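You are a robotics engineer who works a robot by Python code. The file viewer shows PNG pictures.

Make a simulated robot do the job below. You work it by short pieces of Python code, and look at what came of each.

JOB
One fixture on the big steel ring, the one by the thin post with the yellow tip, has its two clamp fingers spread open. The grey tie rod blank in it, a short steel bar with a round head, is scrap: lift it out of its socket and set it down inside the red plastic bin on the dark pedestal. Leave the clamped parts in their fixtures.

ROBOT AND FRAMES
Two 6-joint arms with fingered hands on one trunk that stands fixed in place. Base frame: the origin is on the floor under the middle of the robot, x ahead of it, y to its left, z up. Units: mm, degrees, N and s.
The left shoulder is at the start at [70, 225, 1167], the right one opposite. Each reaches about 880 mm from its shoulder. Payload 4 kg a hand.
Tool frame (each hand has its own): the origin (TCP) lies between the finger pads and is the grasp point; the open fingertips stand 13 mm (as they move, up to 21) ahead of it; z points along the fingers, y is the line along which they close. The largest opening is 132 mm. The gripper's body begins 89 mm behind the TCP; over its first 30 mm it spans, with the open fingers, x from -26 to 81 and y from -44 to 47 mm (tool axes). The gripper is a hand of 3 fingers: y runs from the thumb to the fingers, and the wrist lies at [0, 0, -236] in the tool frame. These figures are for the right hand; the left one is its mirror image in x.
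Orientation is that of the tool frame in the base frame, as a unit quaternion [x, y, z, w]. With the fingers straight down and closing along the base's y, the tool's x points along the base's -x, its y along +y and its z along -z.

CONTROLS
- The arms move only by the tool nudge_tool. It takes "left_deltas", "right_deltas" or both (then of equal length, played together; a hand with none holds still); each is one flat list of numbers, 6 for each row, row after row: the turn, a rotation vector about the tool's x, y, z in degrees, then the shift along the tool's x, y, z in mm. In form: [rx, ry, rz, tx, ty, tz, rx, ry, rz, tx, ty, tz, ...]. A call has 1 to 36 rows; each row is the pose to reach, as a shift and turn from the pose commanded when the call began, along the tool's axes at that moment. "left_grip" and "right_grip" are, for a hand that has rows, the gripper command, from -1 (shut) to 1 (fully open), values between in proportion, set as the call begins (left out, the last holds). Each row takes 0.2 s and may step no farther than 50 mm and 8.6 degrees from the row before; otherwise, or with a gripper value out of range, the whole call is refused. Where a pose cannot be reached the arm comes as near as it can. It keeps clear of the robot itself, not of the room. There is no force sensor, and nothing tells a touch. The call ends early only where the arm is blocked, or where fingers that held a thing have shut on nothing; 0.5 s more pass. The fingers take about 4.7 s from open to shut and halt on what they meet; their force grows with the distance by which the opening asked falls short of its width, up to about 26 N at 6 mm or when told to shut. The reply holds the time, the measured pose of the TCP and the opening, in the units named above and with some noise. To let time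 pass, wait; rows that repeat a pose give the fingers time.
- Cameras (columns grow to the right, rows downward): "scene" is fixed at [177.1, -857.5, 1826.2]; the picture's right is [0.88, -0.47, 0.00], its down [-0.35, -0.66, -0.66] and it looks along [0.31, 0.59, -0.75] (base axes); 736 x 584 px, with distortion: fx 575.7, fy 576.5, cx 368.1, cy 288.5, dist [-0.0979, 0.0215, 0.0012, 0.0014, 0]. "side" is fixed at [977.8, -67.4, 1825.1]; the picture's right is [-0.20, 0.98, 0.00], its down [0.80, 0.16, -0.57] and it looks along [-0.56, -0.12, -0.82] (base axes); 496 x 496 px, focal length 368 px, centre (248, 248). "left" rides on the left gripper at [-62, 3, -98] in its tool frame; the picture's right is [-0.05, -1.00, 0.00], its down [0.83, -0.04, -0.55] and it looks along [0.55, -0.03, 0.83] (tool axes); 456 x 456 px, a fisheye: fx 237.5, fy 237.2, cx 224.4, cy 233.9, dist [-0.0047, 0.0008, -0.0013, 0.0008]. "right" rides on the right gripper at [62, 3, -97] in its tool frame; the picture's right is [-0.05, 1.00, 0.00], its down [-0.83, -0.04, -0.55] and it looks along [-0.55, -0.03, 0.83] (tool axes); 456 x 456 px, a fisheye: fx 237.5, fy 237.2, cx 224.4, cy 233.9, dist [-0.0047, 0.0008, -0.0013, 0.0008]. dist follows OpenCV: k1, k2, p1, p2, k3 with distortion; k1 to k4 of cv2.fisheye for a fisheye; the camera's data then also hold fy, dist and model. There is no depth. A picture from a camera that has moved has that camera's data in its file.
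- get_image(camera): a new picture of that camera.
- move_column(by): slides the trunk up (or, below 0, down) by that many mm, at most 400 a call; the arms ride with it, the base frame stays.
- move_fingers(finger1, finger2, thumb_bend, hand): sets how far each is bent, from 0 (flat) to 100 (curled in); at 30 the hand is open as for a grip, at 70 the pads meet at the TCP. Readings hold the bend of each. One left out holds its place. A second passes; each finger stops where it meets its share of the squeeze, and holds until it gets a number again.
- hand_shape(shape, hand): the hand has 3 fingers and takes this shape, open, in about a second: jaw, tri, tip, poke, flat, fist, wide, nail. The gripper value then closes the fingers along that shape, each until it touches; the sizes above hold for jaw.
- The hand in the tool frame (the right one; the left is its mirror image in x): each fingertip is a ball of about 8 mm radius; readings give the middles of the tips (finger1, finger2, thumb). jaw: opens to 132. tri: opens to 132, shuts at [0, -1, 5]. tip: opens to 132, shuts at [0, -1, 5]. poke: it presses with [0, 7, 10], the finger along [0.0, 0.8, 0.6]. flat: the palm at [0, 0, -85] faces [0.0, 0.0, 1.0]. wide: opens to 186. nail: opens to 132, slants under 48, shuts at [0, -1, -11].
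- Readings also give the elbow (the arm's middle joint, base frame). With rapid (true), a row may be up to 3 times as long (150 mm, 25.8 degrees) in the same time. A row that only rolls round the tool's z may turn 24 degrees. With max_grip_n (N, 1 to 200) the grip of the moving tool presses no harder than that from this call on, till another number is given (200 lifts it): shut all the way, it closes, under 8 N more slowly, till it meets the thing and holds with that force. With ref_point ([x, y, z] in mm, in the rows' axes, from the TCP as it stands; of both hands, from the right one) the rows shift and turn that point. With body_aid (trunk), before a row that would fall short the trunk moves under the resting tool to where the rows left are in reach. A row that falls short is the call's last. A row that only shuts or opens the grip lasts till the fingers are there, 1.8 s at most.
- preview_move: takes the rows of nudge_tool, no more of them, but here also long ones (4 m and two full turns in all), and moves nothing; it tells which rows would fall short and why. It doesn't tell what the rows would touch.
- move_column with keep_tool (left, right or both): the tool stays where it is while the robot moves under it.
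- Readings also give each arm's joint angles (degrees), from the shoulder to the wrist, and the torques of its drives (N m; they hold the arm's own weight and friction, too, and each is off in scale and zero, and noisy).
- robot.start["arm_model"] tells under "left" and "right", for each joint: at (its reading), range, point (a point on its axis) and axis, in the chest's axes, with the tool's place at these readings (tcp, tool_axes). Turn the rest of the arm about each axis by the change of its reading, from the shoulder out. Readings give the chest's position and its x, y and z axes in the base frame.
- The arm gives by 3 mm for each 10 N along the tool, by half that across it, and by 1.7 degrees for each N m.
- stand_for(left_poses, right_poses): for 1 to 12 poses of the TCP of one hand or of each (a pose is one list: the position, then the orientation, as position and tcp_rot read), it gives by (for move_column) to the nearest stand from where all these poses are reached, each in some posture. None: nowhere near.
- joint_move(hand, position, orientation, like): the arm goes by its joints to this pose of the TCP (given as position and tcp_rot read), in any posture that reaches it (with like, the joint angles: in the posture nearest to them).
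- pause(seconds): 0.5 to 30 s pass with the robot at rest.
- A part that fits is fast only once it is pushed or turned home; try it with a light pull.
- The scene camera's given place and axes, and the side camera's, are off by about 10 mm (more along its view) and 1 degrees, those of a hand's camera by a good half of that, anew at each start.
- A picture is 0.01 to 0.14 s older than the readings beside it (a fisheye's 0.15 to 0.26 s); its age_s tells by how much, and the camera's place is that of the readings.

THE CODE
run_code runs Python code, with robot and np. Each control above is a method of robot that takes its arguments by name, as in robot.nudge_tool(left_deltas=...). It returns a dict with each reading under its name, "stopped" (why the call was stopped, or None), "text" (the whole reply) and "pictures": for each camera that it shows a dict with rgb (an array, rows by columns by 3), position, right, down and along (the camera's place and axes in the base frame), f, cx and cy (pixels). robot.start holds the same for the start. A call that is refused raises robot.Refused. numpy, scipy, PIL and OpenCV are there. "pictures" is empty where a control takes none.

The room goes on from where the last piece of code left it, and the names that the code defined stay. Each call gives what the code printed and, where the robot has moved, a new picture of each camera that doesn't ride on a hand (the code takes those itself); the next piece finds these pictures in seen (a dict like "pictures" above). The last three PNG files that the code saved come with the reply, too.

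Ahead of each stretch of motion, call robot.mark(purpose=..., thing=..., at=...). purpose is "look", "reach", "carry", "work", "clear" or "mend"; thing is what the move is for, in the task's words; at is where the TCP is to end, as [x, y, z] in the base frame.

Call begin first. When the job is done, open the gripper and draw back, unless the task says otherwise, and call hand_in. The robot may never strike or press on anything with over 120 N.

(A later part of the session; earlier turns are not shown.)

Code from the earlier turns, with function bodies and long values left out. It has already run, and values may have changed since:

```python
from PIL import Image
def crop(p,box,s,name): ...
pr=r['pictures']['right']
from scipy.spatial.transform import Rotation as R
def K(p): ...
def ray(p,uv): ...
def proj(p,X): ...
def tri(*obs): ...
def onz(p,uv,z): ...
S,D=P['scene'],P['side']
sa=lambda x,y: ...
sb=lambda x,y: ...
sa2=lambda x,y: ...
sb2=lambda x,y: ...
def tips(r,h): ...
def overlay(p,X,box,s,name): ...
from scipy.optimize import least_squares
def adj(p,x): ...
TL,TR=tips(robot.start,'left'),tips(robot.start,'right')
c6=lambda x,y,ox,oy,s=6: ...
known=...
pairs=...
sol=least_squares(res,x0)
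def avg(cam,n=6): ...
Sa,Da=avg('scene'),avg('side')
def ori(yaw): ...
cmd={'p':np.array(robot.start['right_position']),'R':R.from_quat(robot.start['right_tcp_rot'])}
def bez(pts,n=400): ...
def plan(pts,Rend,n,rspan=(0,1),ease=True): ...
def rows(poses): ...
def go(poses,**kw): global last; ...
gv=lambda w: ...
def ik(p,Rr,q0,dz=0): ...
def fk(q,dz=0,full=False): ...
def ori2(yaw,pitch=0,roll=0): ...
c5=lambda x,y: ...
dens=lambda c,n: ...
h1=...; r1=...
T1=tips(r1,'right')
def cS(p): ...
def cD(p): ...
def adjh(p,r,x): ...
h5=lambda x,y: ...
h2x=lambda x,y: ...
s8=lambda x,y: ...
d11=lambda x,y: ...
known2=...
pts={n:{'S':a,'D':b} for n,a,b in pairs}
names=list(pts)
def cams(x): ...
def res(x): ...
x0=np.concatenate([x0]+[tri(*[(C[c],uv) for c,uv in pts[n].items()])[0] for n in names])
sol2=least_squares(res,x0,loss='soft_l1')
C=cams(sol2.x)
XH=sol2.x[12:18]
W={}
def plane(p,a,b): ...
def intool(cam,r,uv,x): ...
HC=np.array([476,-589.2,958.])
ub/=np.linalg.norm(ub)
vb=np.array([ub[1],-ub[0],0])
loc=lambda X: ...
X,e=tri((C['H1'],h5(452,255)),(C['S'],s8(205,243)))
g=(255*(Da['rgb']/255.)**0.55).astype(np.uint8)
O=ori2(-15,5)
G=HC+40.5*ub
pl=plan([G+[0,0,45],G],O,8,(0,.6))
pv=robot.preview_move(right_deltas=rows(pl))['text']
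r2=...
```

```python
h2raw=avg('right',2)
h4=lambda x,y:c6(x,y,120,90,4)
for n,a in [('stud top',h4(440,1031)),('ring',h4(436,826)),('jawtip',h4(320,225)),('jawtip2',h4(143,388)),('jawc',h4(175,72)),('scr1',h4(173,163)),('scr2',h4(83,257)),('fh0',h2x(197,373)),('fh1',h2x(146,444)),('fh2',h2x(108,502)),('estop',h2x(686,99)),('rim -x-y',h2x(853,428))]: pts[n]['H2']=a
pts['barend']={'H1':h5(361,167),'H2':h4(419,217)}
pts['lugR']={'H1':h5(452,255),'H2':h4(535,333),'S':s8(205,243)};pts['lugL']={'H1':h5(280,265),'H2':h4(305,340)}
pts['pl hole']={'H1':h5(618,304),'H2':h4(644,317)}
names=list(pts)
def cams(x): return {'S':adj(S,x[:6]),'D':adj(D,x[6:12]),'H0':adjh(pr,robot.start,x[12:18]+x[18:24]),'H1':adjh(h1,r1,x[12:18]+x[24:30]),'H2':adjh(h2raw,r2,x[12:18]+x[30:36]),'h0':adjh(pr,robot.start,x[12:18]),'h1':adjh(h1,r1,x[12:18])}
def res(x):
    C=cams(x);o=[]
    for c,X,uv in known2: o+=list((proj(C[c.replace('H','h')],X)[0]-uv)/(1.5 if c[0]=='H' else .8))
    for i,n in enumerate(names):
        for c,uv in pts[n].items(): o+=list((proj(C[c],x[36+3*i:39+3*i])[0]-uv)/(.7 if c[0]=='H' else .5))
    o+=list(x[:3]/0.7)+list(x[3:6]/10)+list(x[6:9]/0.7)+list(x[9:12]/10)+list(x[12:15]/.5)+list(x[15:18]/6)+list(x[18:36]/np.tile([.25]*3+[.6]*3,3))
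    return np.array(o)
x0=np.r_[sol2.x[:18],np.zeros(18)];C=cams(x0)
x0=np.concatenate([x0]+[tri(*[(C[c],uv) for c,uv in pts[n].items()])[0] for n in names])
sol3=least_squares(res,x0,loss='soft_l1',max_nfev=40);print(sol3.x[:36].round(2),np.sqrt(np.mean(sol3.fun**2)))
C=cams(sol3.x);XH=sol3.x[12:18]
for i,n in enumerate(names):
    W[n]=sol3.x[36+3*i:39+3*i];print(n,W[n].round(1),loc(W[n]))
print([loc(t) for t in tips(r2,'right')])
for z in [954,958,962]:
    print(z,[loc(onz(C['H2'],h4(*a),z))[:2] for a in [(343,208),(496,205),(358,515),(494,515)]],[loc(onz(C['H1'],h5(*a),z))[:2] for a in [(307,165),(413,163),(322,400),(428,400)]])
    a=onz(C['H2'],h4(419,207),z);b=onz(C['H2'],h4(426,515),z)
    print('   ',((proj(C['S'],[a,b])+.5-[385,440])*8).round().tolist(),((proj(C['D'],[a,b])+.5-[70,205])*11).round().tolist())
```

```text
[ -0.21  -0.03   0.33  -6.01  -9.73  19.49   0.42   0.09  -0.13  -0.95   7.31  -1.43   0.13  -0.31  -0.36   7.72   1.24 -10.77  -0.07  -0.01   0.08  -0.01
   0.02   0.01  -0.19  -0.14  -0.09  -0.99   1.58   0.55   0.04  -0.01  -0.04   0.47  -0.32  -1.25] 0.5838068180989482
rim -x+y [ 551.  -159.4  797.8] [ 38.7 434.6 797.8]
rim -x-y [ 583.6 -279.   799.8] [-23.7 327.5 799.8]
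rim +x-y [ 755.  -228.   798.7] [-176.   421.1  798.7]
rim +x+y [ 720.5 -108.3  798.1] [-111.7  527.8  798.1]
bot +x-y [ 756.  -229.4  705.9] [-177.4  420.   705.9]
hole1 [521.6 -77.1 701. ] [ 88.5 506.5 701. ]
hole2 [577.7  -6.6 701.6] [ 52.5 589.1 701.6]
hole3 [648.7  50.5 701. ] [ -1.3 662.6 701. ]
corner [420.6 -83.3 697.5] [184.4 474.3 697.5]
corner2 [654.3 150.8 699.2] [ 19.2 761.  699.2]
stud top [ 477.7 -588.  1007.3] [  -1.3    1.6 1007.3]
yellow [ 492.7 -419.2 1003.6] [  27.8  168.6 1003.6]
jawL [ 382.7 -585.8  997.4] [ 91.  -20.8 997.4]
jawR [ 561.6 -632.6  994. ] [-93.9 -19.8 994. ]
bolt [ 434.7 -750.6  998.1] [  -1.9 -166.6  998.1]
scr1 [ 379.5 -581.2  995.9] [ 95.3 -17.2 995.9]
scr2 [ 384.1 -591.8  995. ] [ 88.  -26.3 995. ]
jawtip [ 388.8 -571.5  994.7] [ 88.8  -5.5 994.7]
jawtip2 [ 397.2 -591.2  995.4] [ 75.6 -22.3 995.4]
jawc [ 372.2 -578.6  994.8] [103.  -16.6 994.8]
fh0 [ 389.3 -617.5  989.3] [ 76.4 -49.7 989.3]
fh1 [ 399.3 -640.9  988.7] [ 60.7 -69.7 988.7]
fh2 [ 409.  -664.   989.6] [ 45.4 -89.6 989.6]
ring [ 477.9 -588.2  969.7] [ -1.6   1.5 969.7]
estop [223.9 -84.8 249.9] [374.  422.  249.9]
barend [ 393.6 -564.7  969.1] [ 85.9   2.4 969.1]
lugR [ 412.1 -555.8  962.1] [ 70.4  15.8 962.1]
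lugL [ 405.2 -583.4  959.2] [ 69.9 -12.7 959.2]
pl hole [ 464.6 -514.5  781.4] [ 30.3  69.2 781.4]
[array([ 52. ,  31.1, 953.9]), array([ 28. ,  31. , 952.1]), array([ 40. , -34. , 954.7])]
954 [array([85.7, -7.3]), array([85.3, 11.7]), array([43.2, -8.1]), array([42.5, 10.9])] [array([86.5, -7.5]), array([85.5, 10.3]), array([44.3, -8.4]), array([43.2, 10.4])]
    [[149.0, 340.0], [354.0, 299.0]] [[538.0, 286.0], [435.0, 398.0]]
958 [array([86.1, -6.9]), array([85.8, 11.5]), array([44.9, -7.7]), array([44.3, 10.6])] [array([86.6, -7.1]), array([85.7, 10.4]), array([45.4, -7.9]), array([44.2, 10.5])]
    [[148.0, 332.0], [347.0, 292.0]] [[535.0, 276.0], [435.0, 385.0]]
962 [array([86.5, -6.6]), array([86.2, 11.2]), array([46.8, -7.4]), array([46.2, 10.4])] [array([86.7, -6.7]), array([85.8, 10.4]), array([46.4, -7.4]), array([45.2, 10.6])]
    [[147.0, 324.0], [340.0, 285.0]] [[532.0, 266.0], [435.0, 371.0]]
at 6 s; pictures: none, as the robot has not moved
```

```python
G2=cmd['p']+2.4*vb+[0,0,1.5]
robot.mark(purpose='reach',thing='grey tie rod blank',at=[float(v) for v in G2.round(1)])
r3=go([(G2,O)]*7,right_grip=-1)
h3=adjh(avg('right',3),r3,XH)
crop(h3,(0,0,456,456),2,'a.png');crop(h3,(120,90,330,370),4,'b.png')
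```

```text
stopped: None
t: 7.9
right_position: [440.2, -577.2, 961.6]
right_tcp_rot: [0.129, 0.991, 0.002, -0.046]
right_grip_width: 15.2
right_shape: jaw
right_bend: [64.0, 67.0, 65.0]
right_fingertips: [[12.4, 17.4, 5.3], [-12.4, 13.0, 6.2], [0.3, -19.0, 4.3]]
right_joint angles: [164.3, 69.0, 0.0, 84.8, -67.1, -80.4, -80.4]
right_joint torques: [0.45, -14.25, -1.36, -1.33, -0.73, -0.18, -0.11]
right_elbow: [127.7, -524.6, 1269.8]
right joints allow a turn about the tool's z of: [250.0, -80.0]
trunk travel left (down, up): [-700.0, 140.0]
chest position: [23.2, 0.0, 1164.9]
chest axes: [[0.9998, 0.0, -0.0191], [0.0, 1.0, 0.0001], [0.0191, -0.0001, 0.9998]]
err [ 2.69992948 -0.79708678  0.1       ] [-0.37  0.36  0.19]
at 8 s; pictures: scene, side, a.png, b.png
```

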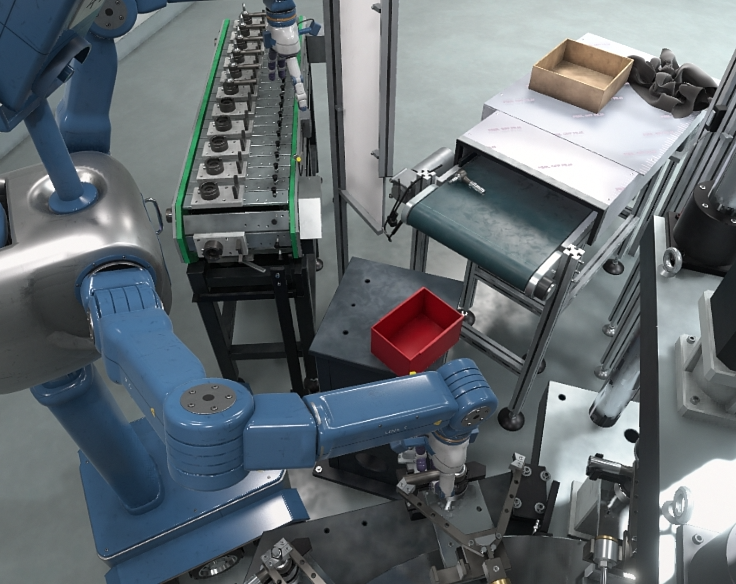

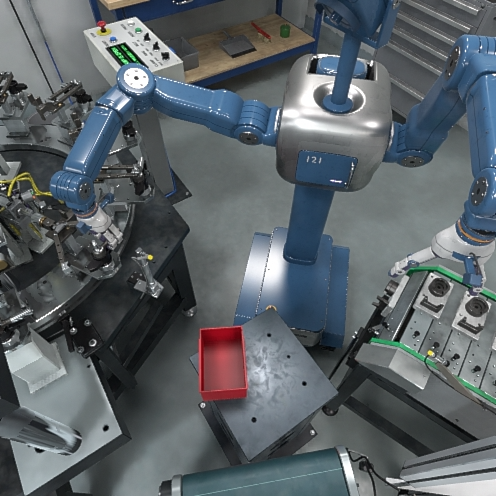

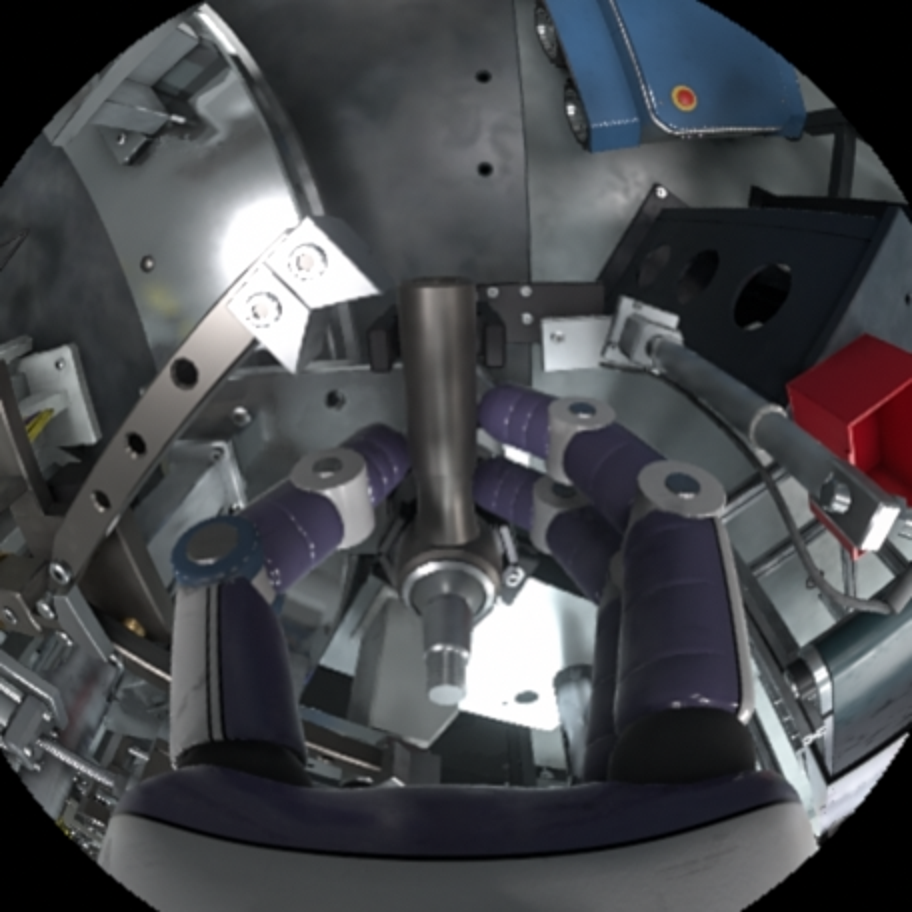

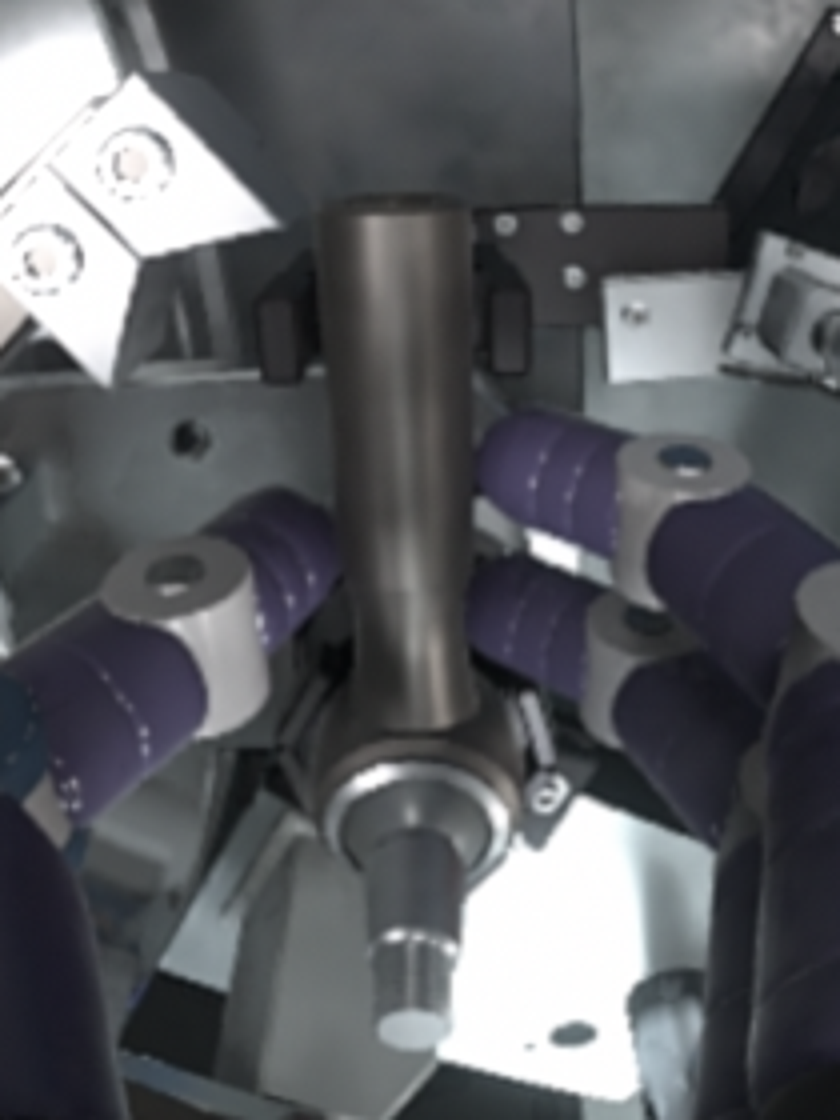

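```python
L1=cmd['p']+[0,0,17]
robot.mark(purpose='carry',thing='grey tie rod blank',at=[float(v) for v in L1.round(1)])
r4=go(plan([L1],O,4))
hh=adjh(avg('right',3),r4,XH)
crop(hh,(0,0,456,456),2,'a.png');crop(hh,(120,90,330,370),4,'b.png')
Sx=avg('scene',3);Dx=avg('side',3)
a=Image.fromarray(Sx['rgb']).crop((395,440,495,530)).resize((700,630),Image.BICUBIC);b=Image.fromarray(Dx['rgb']).crop((70,210,140,280)).resize((630,630),Image.BICUBIC)
im=Image.new('RGB',(1330,630));im.paste(a,(0,0));im.paste(b,(700,0));im.save('c.png')
```

```text
stopped: None
t: 9.0
right_position: [437.2, -576.6, 977.2]
right_tcp_rot: [0.128, 0.991, 0.002, -0.047]
right_grip_width: 15.6
right_shape: jaw
right_bend: [66.0, 68.0, 65.0]
right_fingertips: [[11.8, 13.7, 3.8], [-11.5, 12.0, 5.0], [-0.3, -15.9, 2.2]]
right_joint angles: [166.3, 68.4, 0.0, 84.5, -66.7, -82.7, -80.5]
right_joint torques: [2.37, -15.58, -0.94, -0.77, -0.41, -0.14, -0.08]
right_elbow: [127.0, -525.6, 1276.1]
right joints allow a turn about the tool's z of: [250.0, -80.0]
trunk travel left (down, up): [-700.0, 140.0]
chest position: [23.4, -0.3, 1164.9]
chest axes: [[0.9998, 0.0, -0.0193], [0.0, 1.0, 0.0003], [0.0193, -0.0003, 0.9998]]
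err [-0.30007052 -0.19708678 -1.3       ] [-0.35  0.48  0.3 ]
at 9 s; pictures: scene, side, a.png, b.png, c.png
```

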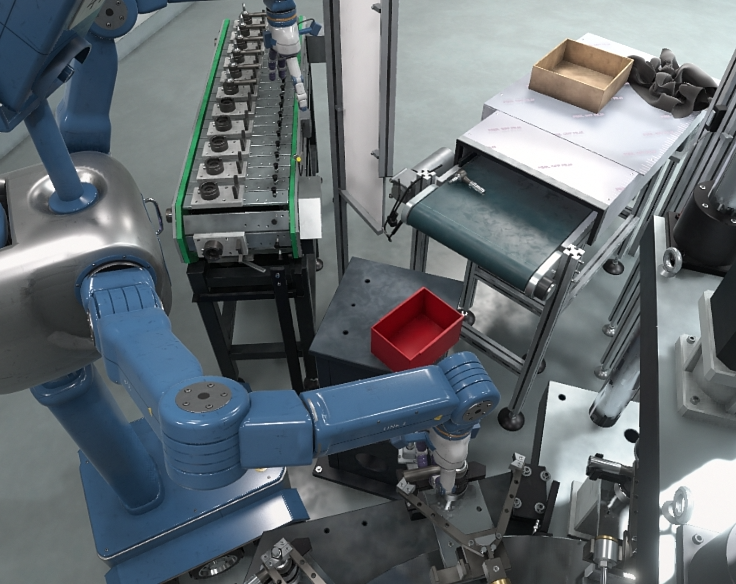

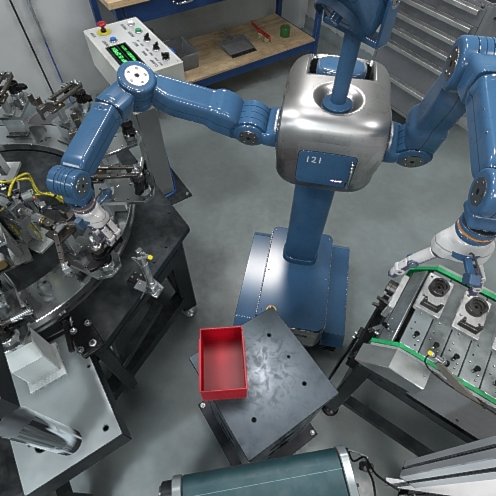

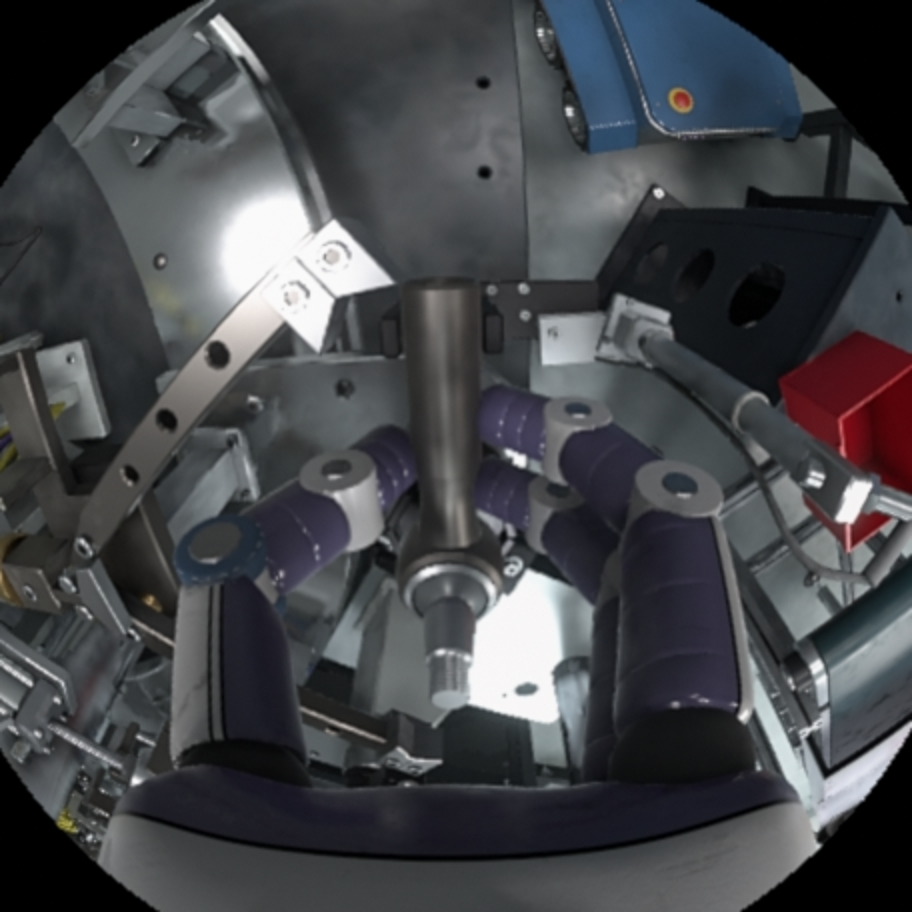

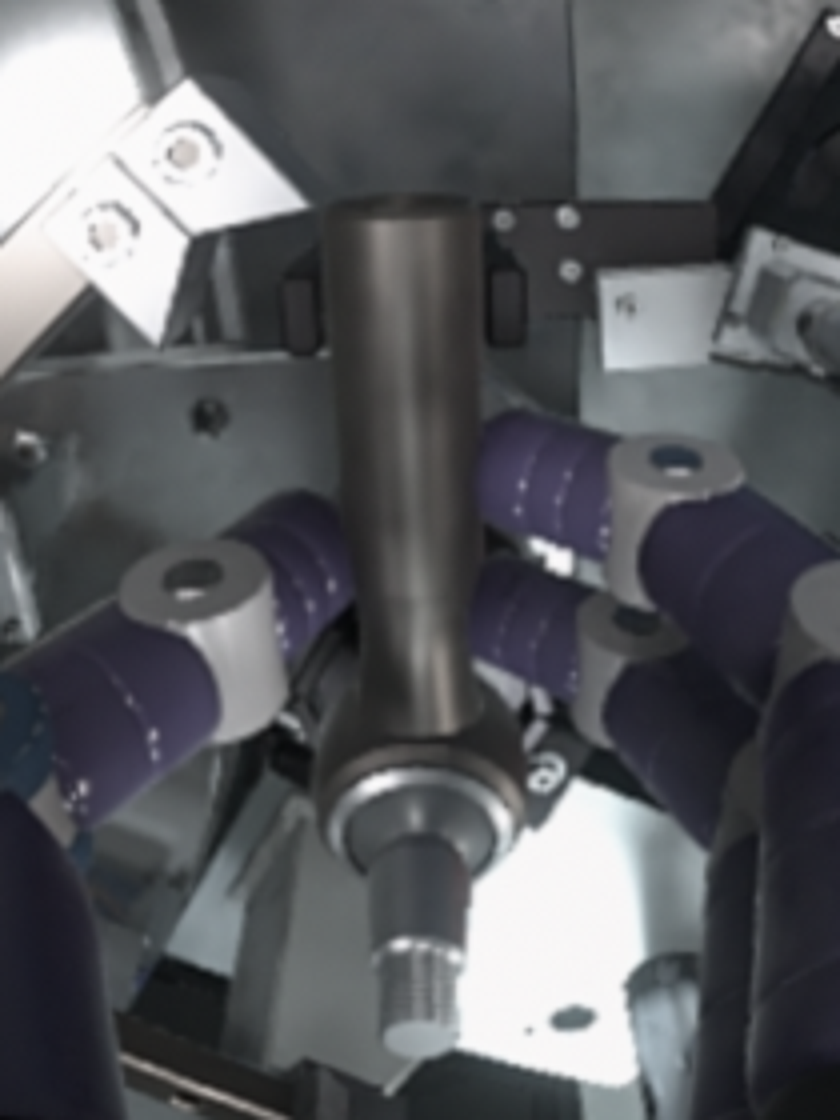

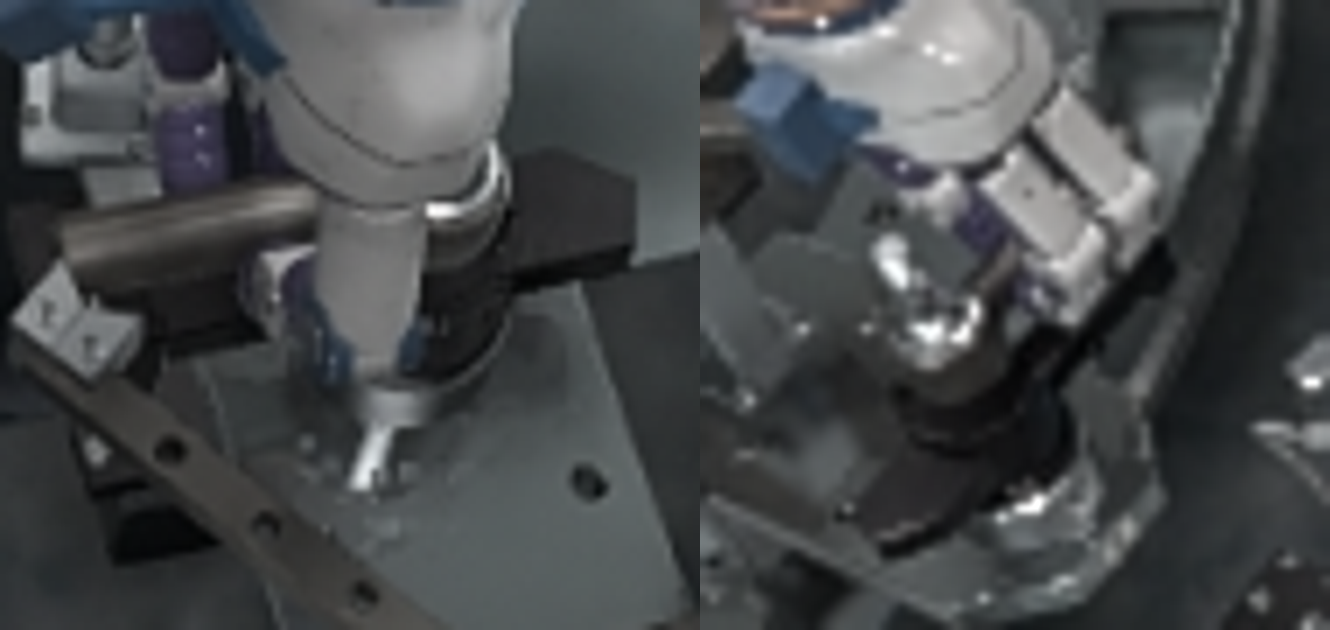

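```python
for n,cam,r,uv,x in [('f pip out',hh,r4,(724,490),22),('t pip out',hh,r4,(176,555),12),('f48',C['h1'],r1,(768,500),22),('t48',C['h1'],r1,(135,565),12)]: print(n,intool(cam,r,h2x(*uv),x))
Rt=R.from_quat(r4['right_tcp_rot']);p4=np.array(r4['right_position'])
tl=lambda X:Rt.inv().apply(X-p4).round(1)
print('bar end',tl(onz(hh,h4(403,207),975)),'ring',tl(onz(hh,h4(418,829),986)),'stud',tl(onz(hh,h4(418,1039),1023.5)))
rim=np.array([W[n] for n in ['rim -x+y','rim -x-y','rim +x-y','rim +x+y']]);BC=rim.mean(0)
el=(rim[2]+rim[3]-rim[0]-rim[1])/2;es=(rim[0]+rim[3]-rim[1]-rim[2])/2
print(BC,np.linalg.norm(el),np.linalg.norm(es),np.degrees(np.arctan2(el[1],el[0])),np.degrees(np.arctan2(es[1],es[0]))-90)
th=np.linspace(0,2*np.pi,24)
foot=np.r_[np.c_[-41+18*np.cos(th),18*np.sin(th)],[[47,9],[47,-9],[22,55],[-22,55],[12,-59],[-12,-59]]]
for psi in [-40,-45,-50,-74,-95,-100,-105,-110]:
    F=ori(psi).apply(np.c_[foot,np.zeros(len(foot))]);a=F@es/np.linalg.norm(es);b=F@el/np.linalg.norm(el)
    print(psi,'short',a.min().round(),a.max().round(),np.ptp(a).round(),'long',b.min().round(),b.max().round())
```

```text
f pip out [ 22.   49.  -49.3]
t pip out [ 12.  -52.9 -50.7]
f48 [ 22.   58.3 -50.7]
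t48 [ 12.  -62.5 -52.4]
bar end [45.1 -0.   6.4] ring [-42.   -2.4 -12.8] stud [-40.   -2.2 -50.2]
[ 652.51909775 -193.65900269  798.57563608] 177.88594014085146 124.26031370906107 16.679765377096608 15.660692451436105
-40 short -52.0 49.0 101.0 long -56.0 58.0
-45 short -54.0 46.0 100.0 long -58.0 59.0
-50 short -55.0 47.0 102.0 long -59.0 59.0
-74 short -59.0 47.0 106.0 long -59.0 55.0
-95 short -56.0 47.0 103.0 long -59.0 59.0
-100 short -55.0 46.0 101.0 long -58.0 59.0
-105 short -53.0 45.0 98.0 long -57.0 58.0
-110 short -51.0 44.0 95.0 long -54.0 57.0
at 9 s; pictures: none, as the robot has not moved
```

```python
eS=es/np.linalg.norm(es);eL=el/np.linalg.norm(el)
OB=ori2(-38,5)
B=BC+1.5*eS;B[2]=850
p0=cmd['p'].copy()
way=[p0-5*ub+5*vb+[0,0,18],p0-18*ub+14*vb+[0,0,75],(500,-500,1085),(600,-320,1075),(B[0],B[1],1010),B]
pl=plan(way,OB,26,(.15,.85))
for p,_ in pl: print(p.round(),end=' ')
pv=robot.preview_move(right_deltas=rows(pl+[(B-[0,0,130],OB)]))['text'];print(pv)
if pv.startswith('every'):
    robot.mark(purpose='carry',thing='grey tie rod blank',at=[float(v) for v in B.round(1)])
    r5=go(pl)
    h5raw=avg('right',4);hb=adjh(h5raw,r5,XH)
    M=np.r_[rim,np.c_[rim[:,:2]+(BC[:2]-rim[:,:2])*.038,[704]*4]]
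    overlay(hb,M,(0,0,456,456),2.5,'a.png')
    S5=avg('scene',3);D5=avg('side',3)
    crop(S5,(360,250,480,390),7,'b.png');crop(D5,(170,290,280,420),7,'c.png')
```

```text
[ 441. -575.  988.] [ 445. -573. 1002.] [ 449. -571. 1018.] [ 455. -567. 1037.] [ 465. -556. 1054.] [ 476. -538. 1067.] [ 490. -516. 1075.] [ 504. -492. 1079.] [ 519. -465. 1081.] [ 534. -438. 1081.] [ 550. -410. 1080.] [ 566. -381. 1078.] [ 581. -352. 1073.] [ 596. -323. 1067.] [ 609. -294. 1059.] [ 622. -267. 1048.] [ 632. -241. 1033.] [ 640. -223. 1010.] [ 645. -210.  985.] [ 648. -203.  959.] [ 650. -198.  934.] [ 651. -195.  912.] [ 652. -193.  892.] [ 652. -193.  875.] [ 652. -192.  861.] [ 652. -192.  850.] every row is in reach
right fingertips at the last pose, as now bent (base frame): [[653.0, -174.0, 714.0], [669.0, -191.0, 711.0], [643.0, -206.0, 714.0]]
stopped: None
t: 14.8
right_position: [652.2, -191.9, 847.1]
right_tcp_rot: [0.325, 0.945, 0.01, -0.04]
right_grip_width: 14.4
right_shape: jaw
right_bend: [67.0, 68.0, 65.0]
right_fingertips: [[12.2, 14.5, 4.0], [-11.5, 12.0, 5.0], [0.0, -16.5, 4.2]]
right_joint angles: [113.1, -2.5, 0.0, 60.7, 4.4, -55.2, -52.5]
right_joint torques: [10.09, -0.68, -1.37, -3.37, -0.49, -0.13, -0.1]
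right_elbow: [379.6, -208.4, 1263.9]
right joints allow a turn about the tool's z of: [220.0, -120.0]
trunk travel left (down, up): [-700.0, 140.0]
chest position: [23.5, 0.0, 1164.9]
chest axes: [[0.9998, 0.0, -0.0194], [0.0, 1.0, 0.0001], [0.0194, -0.0001, 0.9998]]
err [ 0.08579081  0.31476306 -2.9       ] [-0.5   0.02  0.06]
at 15 s; pictures: scene, side, a.png, b.png, c.png
```

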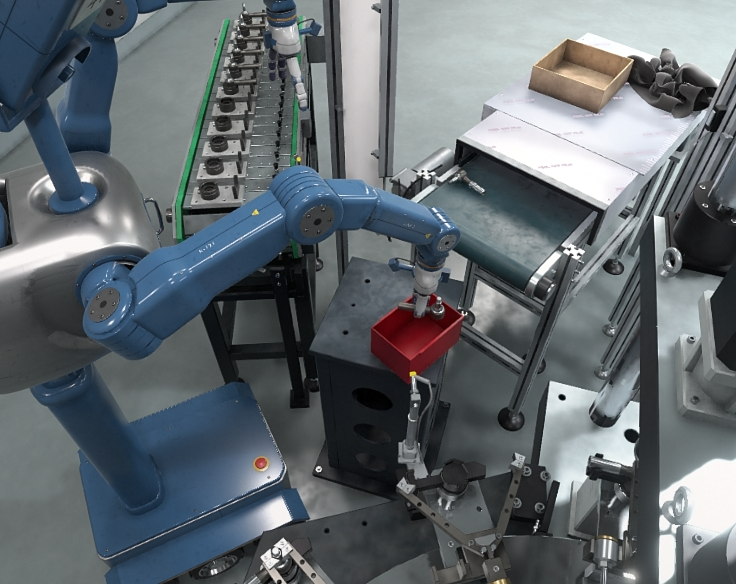

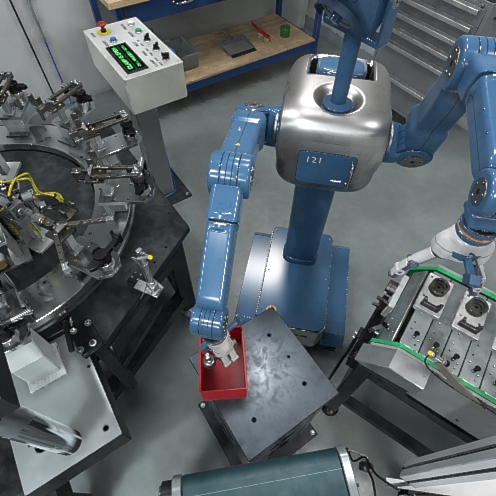

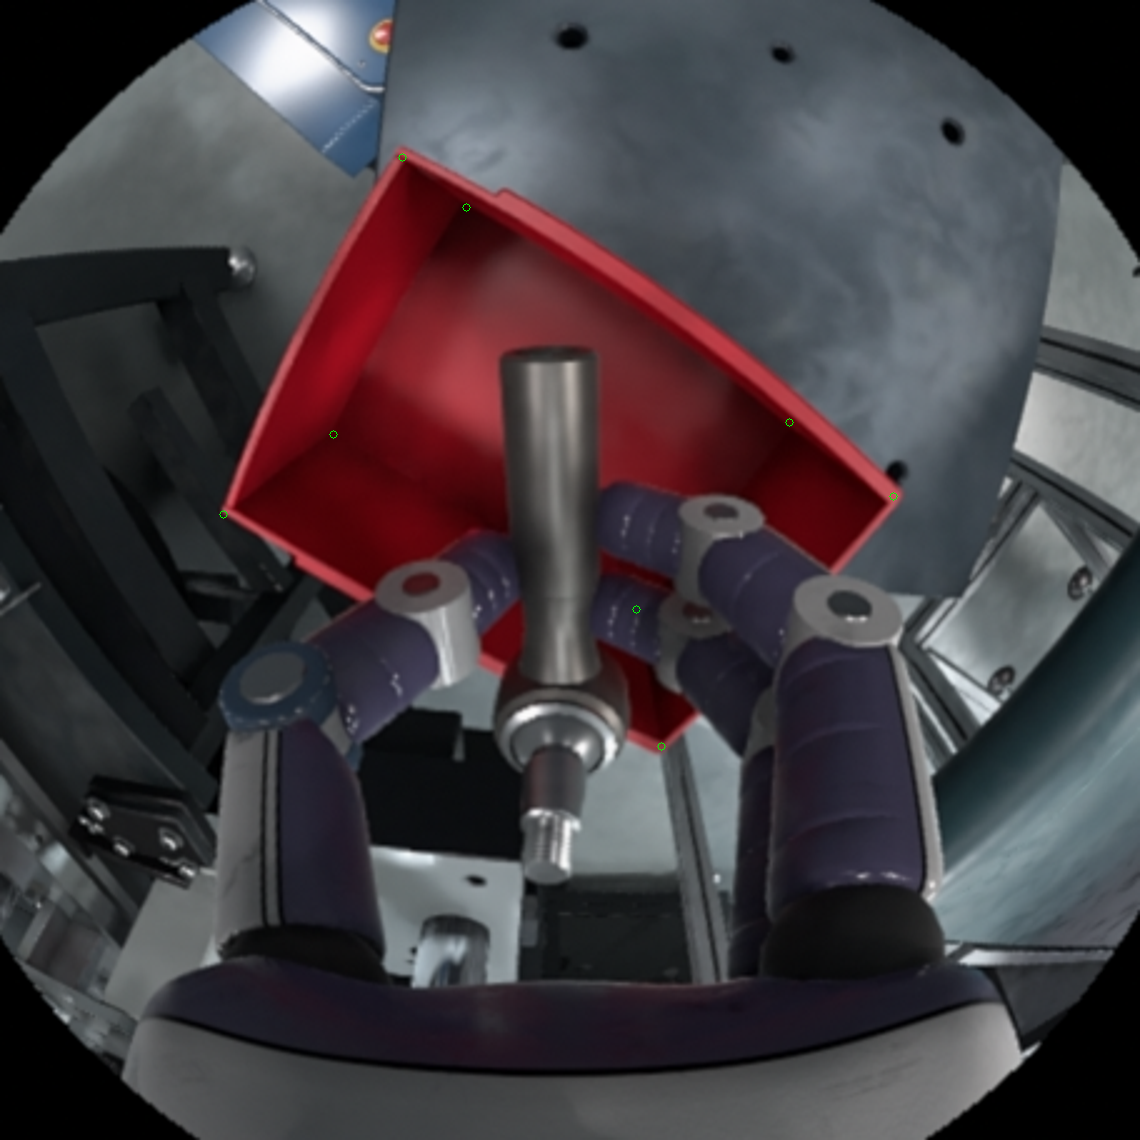

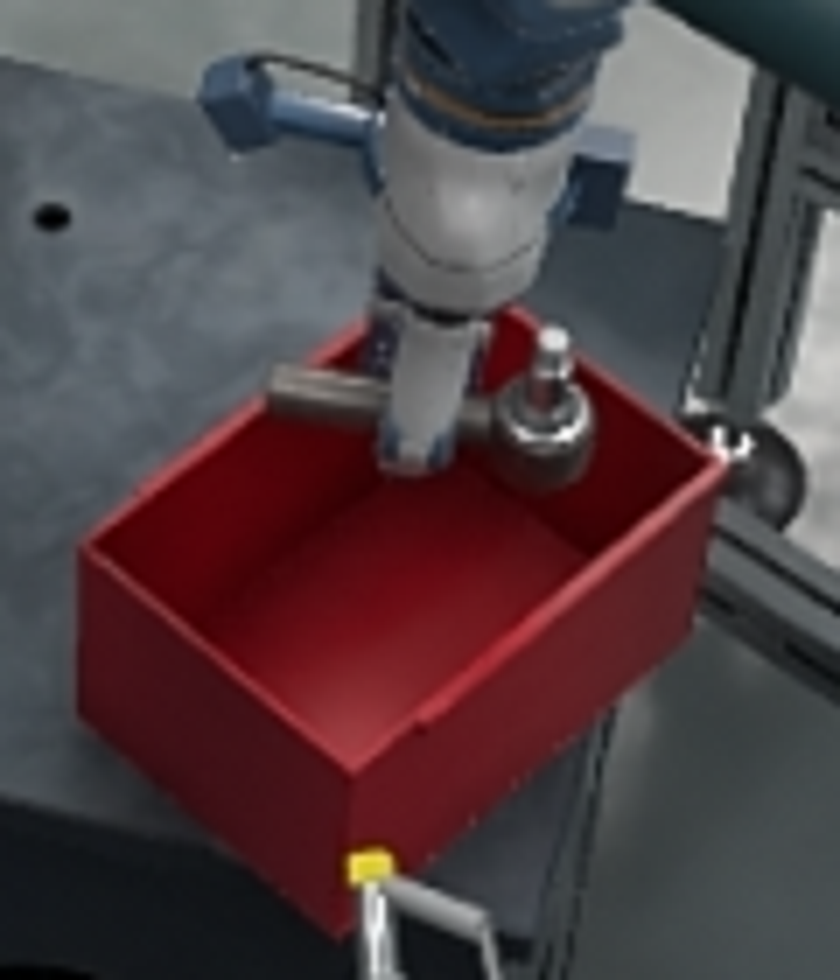

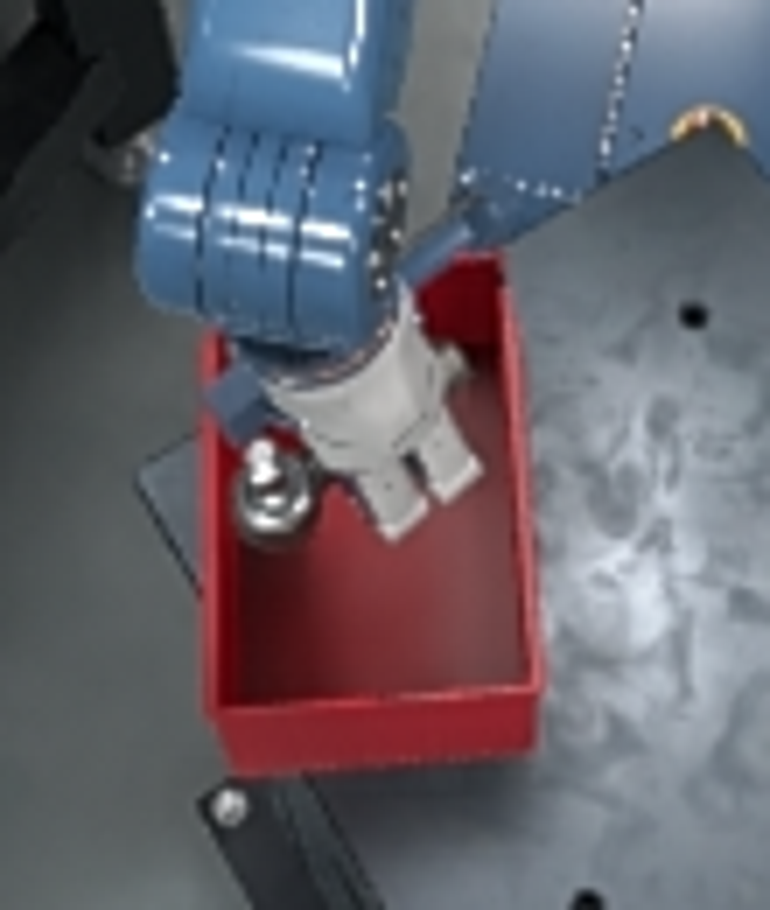

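```python
h25=lambda x,y:c6(x,y,0,0,2.5);s7=lambda x,y:c6(x,y,360,250,7);d7=lambda x,y:c6(x,y,170,290,7)
for n,a in [('hole1',(571,36)),('hole2',(782,53)),('hole3',(952,131)),('rim -x+y',(402,151)),('rim -x-y',(226,513)),('rim +x-y',(661,750)),('rim +x+y',(897,495))]:
    print(n,tri((hb,h25(*a)),(C['S'],pts[n]['S']),(C['D'],pts[n]['D'])),W[n].round(1))
st,e=tri((hb,h25(548,868)),(C['S'],s7(552,340)),(C['D'],d7(262,452)));print('stud',st,e)
rg,e=tri((hb,h25(560,741)),(C['S'],s7(543,409)),(C['D'],d7(272,497)));print('ring',rg,e)
be,e=tri((hb,h25(549,359)),(C['S'],s7(276,378)));print('bar end top',be,e)
bl=lambda X:np.array([(X-BC)@eL,(X-BC)@eS,X[2]]).round(1)
print('in bin axes',bl(rg),bl(be),[bl(onz(hb,h25(*a),798)) for a in [(405,160),(233,511),(661,743),(888,497)]])
c=np.c_[np.cos(th),np.sin(th),0*th]
Sx=dict(C['S']);Sx['rgb']=(255*(S5['rgb']/255.)**.6).astype(np.uint8)
overlay(Sx,np.r_[rg+c*14-[0,0,26],[rg]],(418,290,458,330),20,'a.png')
hx=dict(hb);hx['rgb']=np.repeat(np.clip((hb['rgb'][:,:,:1].astype(float)-40)*2,0,255).astype(np.uint8),3,2)
crop(hx,(80,50,370,260),4,'b.png')
Sy=np.repeat(np.clip((Sa['rgb'][:,:,:1].astype(float)-40)*2.5,0,255).astype(np.uint8),3,2);crop(Sy,(365,280,470,390),8,'c.png')
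```

```text
hole1 (array([521.4, -76.5, 701.9]), [1.0, 0.5, 0.6]) [521.6 -77.1 701. ]
hole2 (array([578. ,  -6.3, 702.1]), [0.9, 0.6, 0.4]) [577.7  -6.6 701.6]
hole3 (array([648.6,  50.5, 701.5]), [0.5, 0.4, 0.2]) [648.7  50.5 701. ]
rim -x+y (array([ 550.2, -158.9,  797.3]), [1.1, 1.4, 0.4]) [ 551.  -159.4  797.8]
rim -x-y (array([ 583.3, -278.1,  799.1]), [0.6, 0.6, 1.0]) [ 583.6 -279.   799.8]
rim +x-y (array([ 755.3, -228.4,  799.8]), [0.2, 0.9, 1.0]) [ 755.  -228.   798.7]
rim +x+y (array([ 720.6, -107.9,  797.9]), [1.0, 0.4, 0.9]) [ 720.5 -108.3  798.1]
stud [ 683.4 -220.   893.1] [0.9, 0.7, 0.3]
ring [ 686.1 -218.4  854.9] [0.5, 0.9, 0.8]
bar end top [ 618.  -163.2  849.1] [0.8, 0.8]
in bin axes [ 24.9 -33.5 854.9] [-24.4  38.1 849.1] [array([-86.4,  60. , 798. ]), array([-88.2, -61.5, 798. ]), array([ 87.5, -59.7, 798. ]), array([ 87.9,  62.5, 798. ])]
at 15 s; pictures: a.png, b.png, c.png
```

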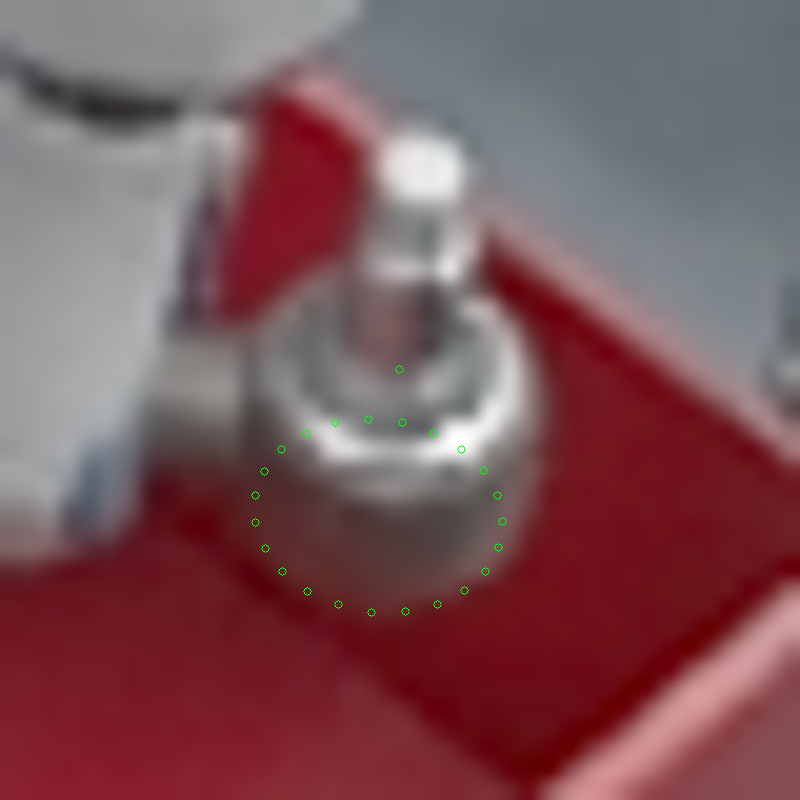

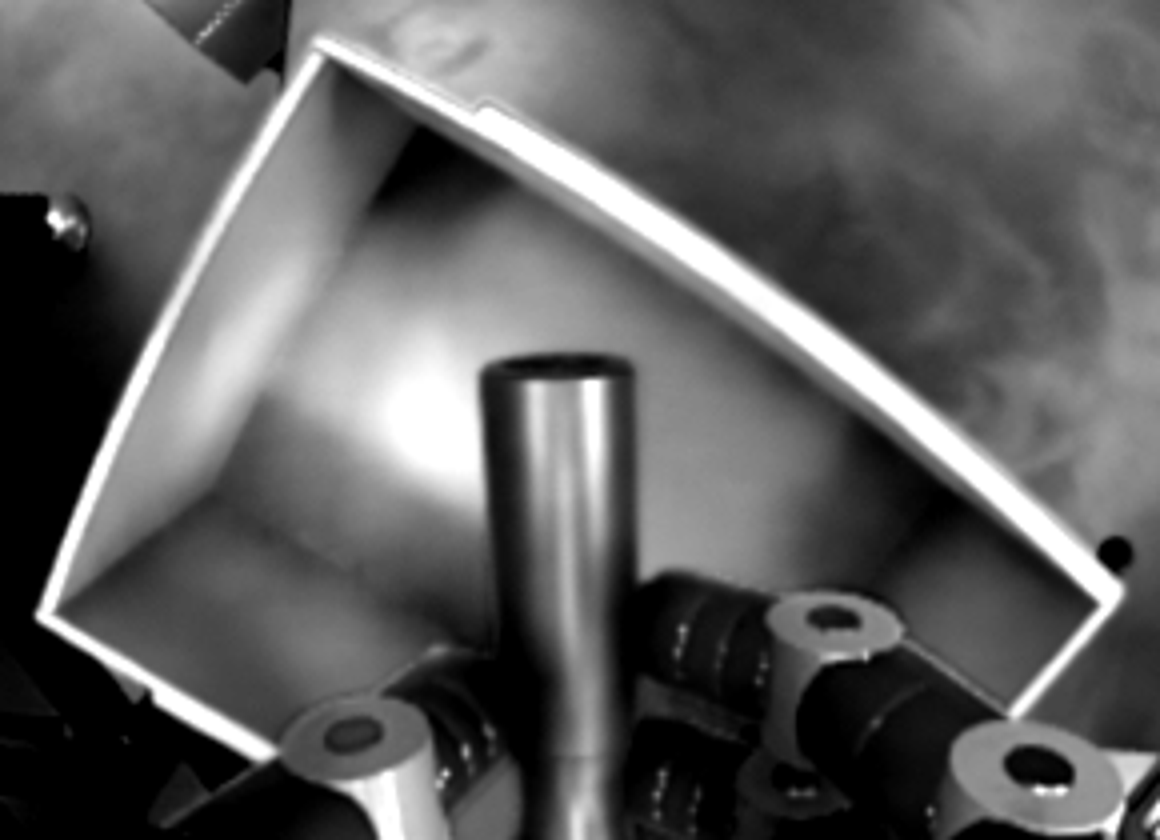

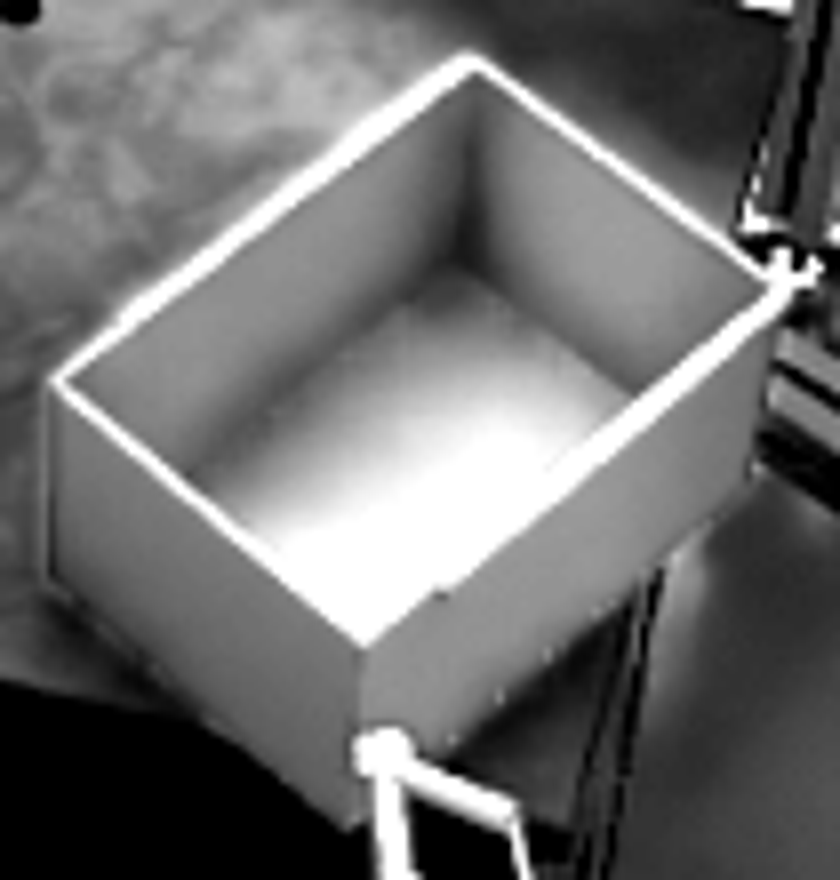

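```python
fc=tri((hb,c6(945,487,80,50,4)),(C['S'],c6(462,258,365,280,8)));print('floor corner',fc)
print(tri((hb,c6(215,495,80,50,4)),(C['D'],sb2(121,257))))
E=cmd['p']+1.0*eS;E[2]=726
z0=cmd['p'].copy()
fr=[.04,.13,.26,.41,.56,.70,.81,.89,.94,.97,.987,1]
pl=[(z0+(E-z0)*f,OB) for f in fr]
if 699<fc[0][2]<711:
    robot.mark(purpose='carry',thing='grey tie rod blank',at=[float(v) for v in E.round(1)])
    r6=go(pl)
    h6=adjh(avg('right',4),r6,XH)
    overlay(h6,M,(0,0,456,456),2.5,'a.png')
    crop(avg('scene',3),(360,250,480,390),7,'b.png');crop(avg('side',3),(170,290,280,420),7,'c.png')
```

```text
floor corner (array([ 721.9, -112.7,  704.5]), [1.1, 1.1])
(array([ 590.3, -276.1,  691.6]), [6.8, 6.8])
stopped: None
t: 17.5
right_position: [654.1, -192.5, 722.5]
right_tcp_rot: [0.325, 0.945, 0.01, -0.041]
right_grip_width: 14.6
right_shape: jaw
right_bend: [67.0, 68.0, 65.0]
right_fingertips: [[12.2, 14.5, 4.0], [-11.7, 12.0, 4.1], [0.0, -16.5, 4.2]]
right_joint angles: [93.9, -2.1, 0.0, 45.2, 3.8, -51.7, -52.4]
right_joint torques: [11.33, -0.84, -0.43, -4.92, -0.34, -0.11, 0.05]
right_elbow: [394.5, -211.7, 1156.8]
right joints allow a turn about the tool's z of: [220.0, -120.0]
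trunk travel left (down, up): [-700.0, 140.0]
chest position: [21.9, 0.1, 1166.0]
chest axes: [[0.9998, 0.0, -0.0196], [0.0, 1.0, 0.0002], [0.0196, -0.0002, 0.9998]]
err [ 2.25571652 -1.24806336 -3.5       ] [-0.46  0.13  0.06]
at 18 s; pictures: scene, side, a.png, b.png, c.png
```

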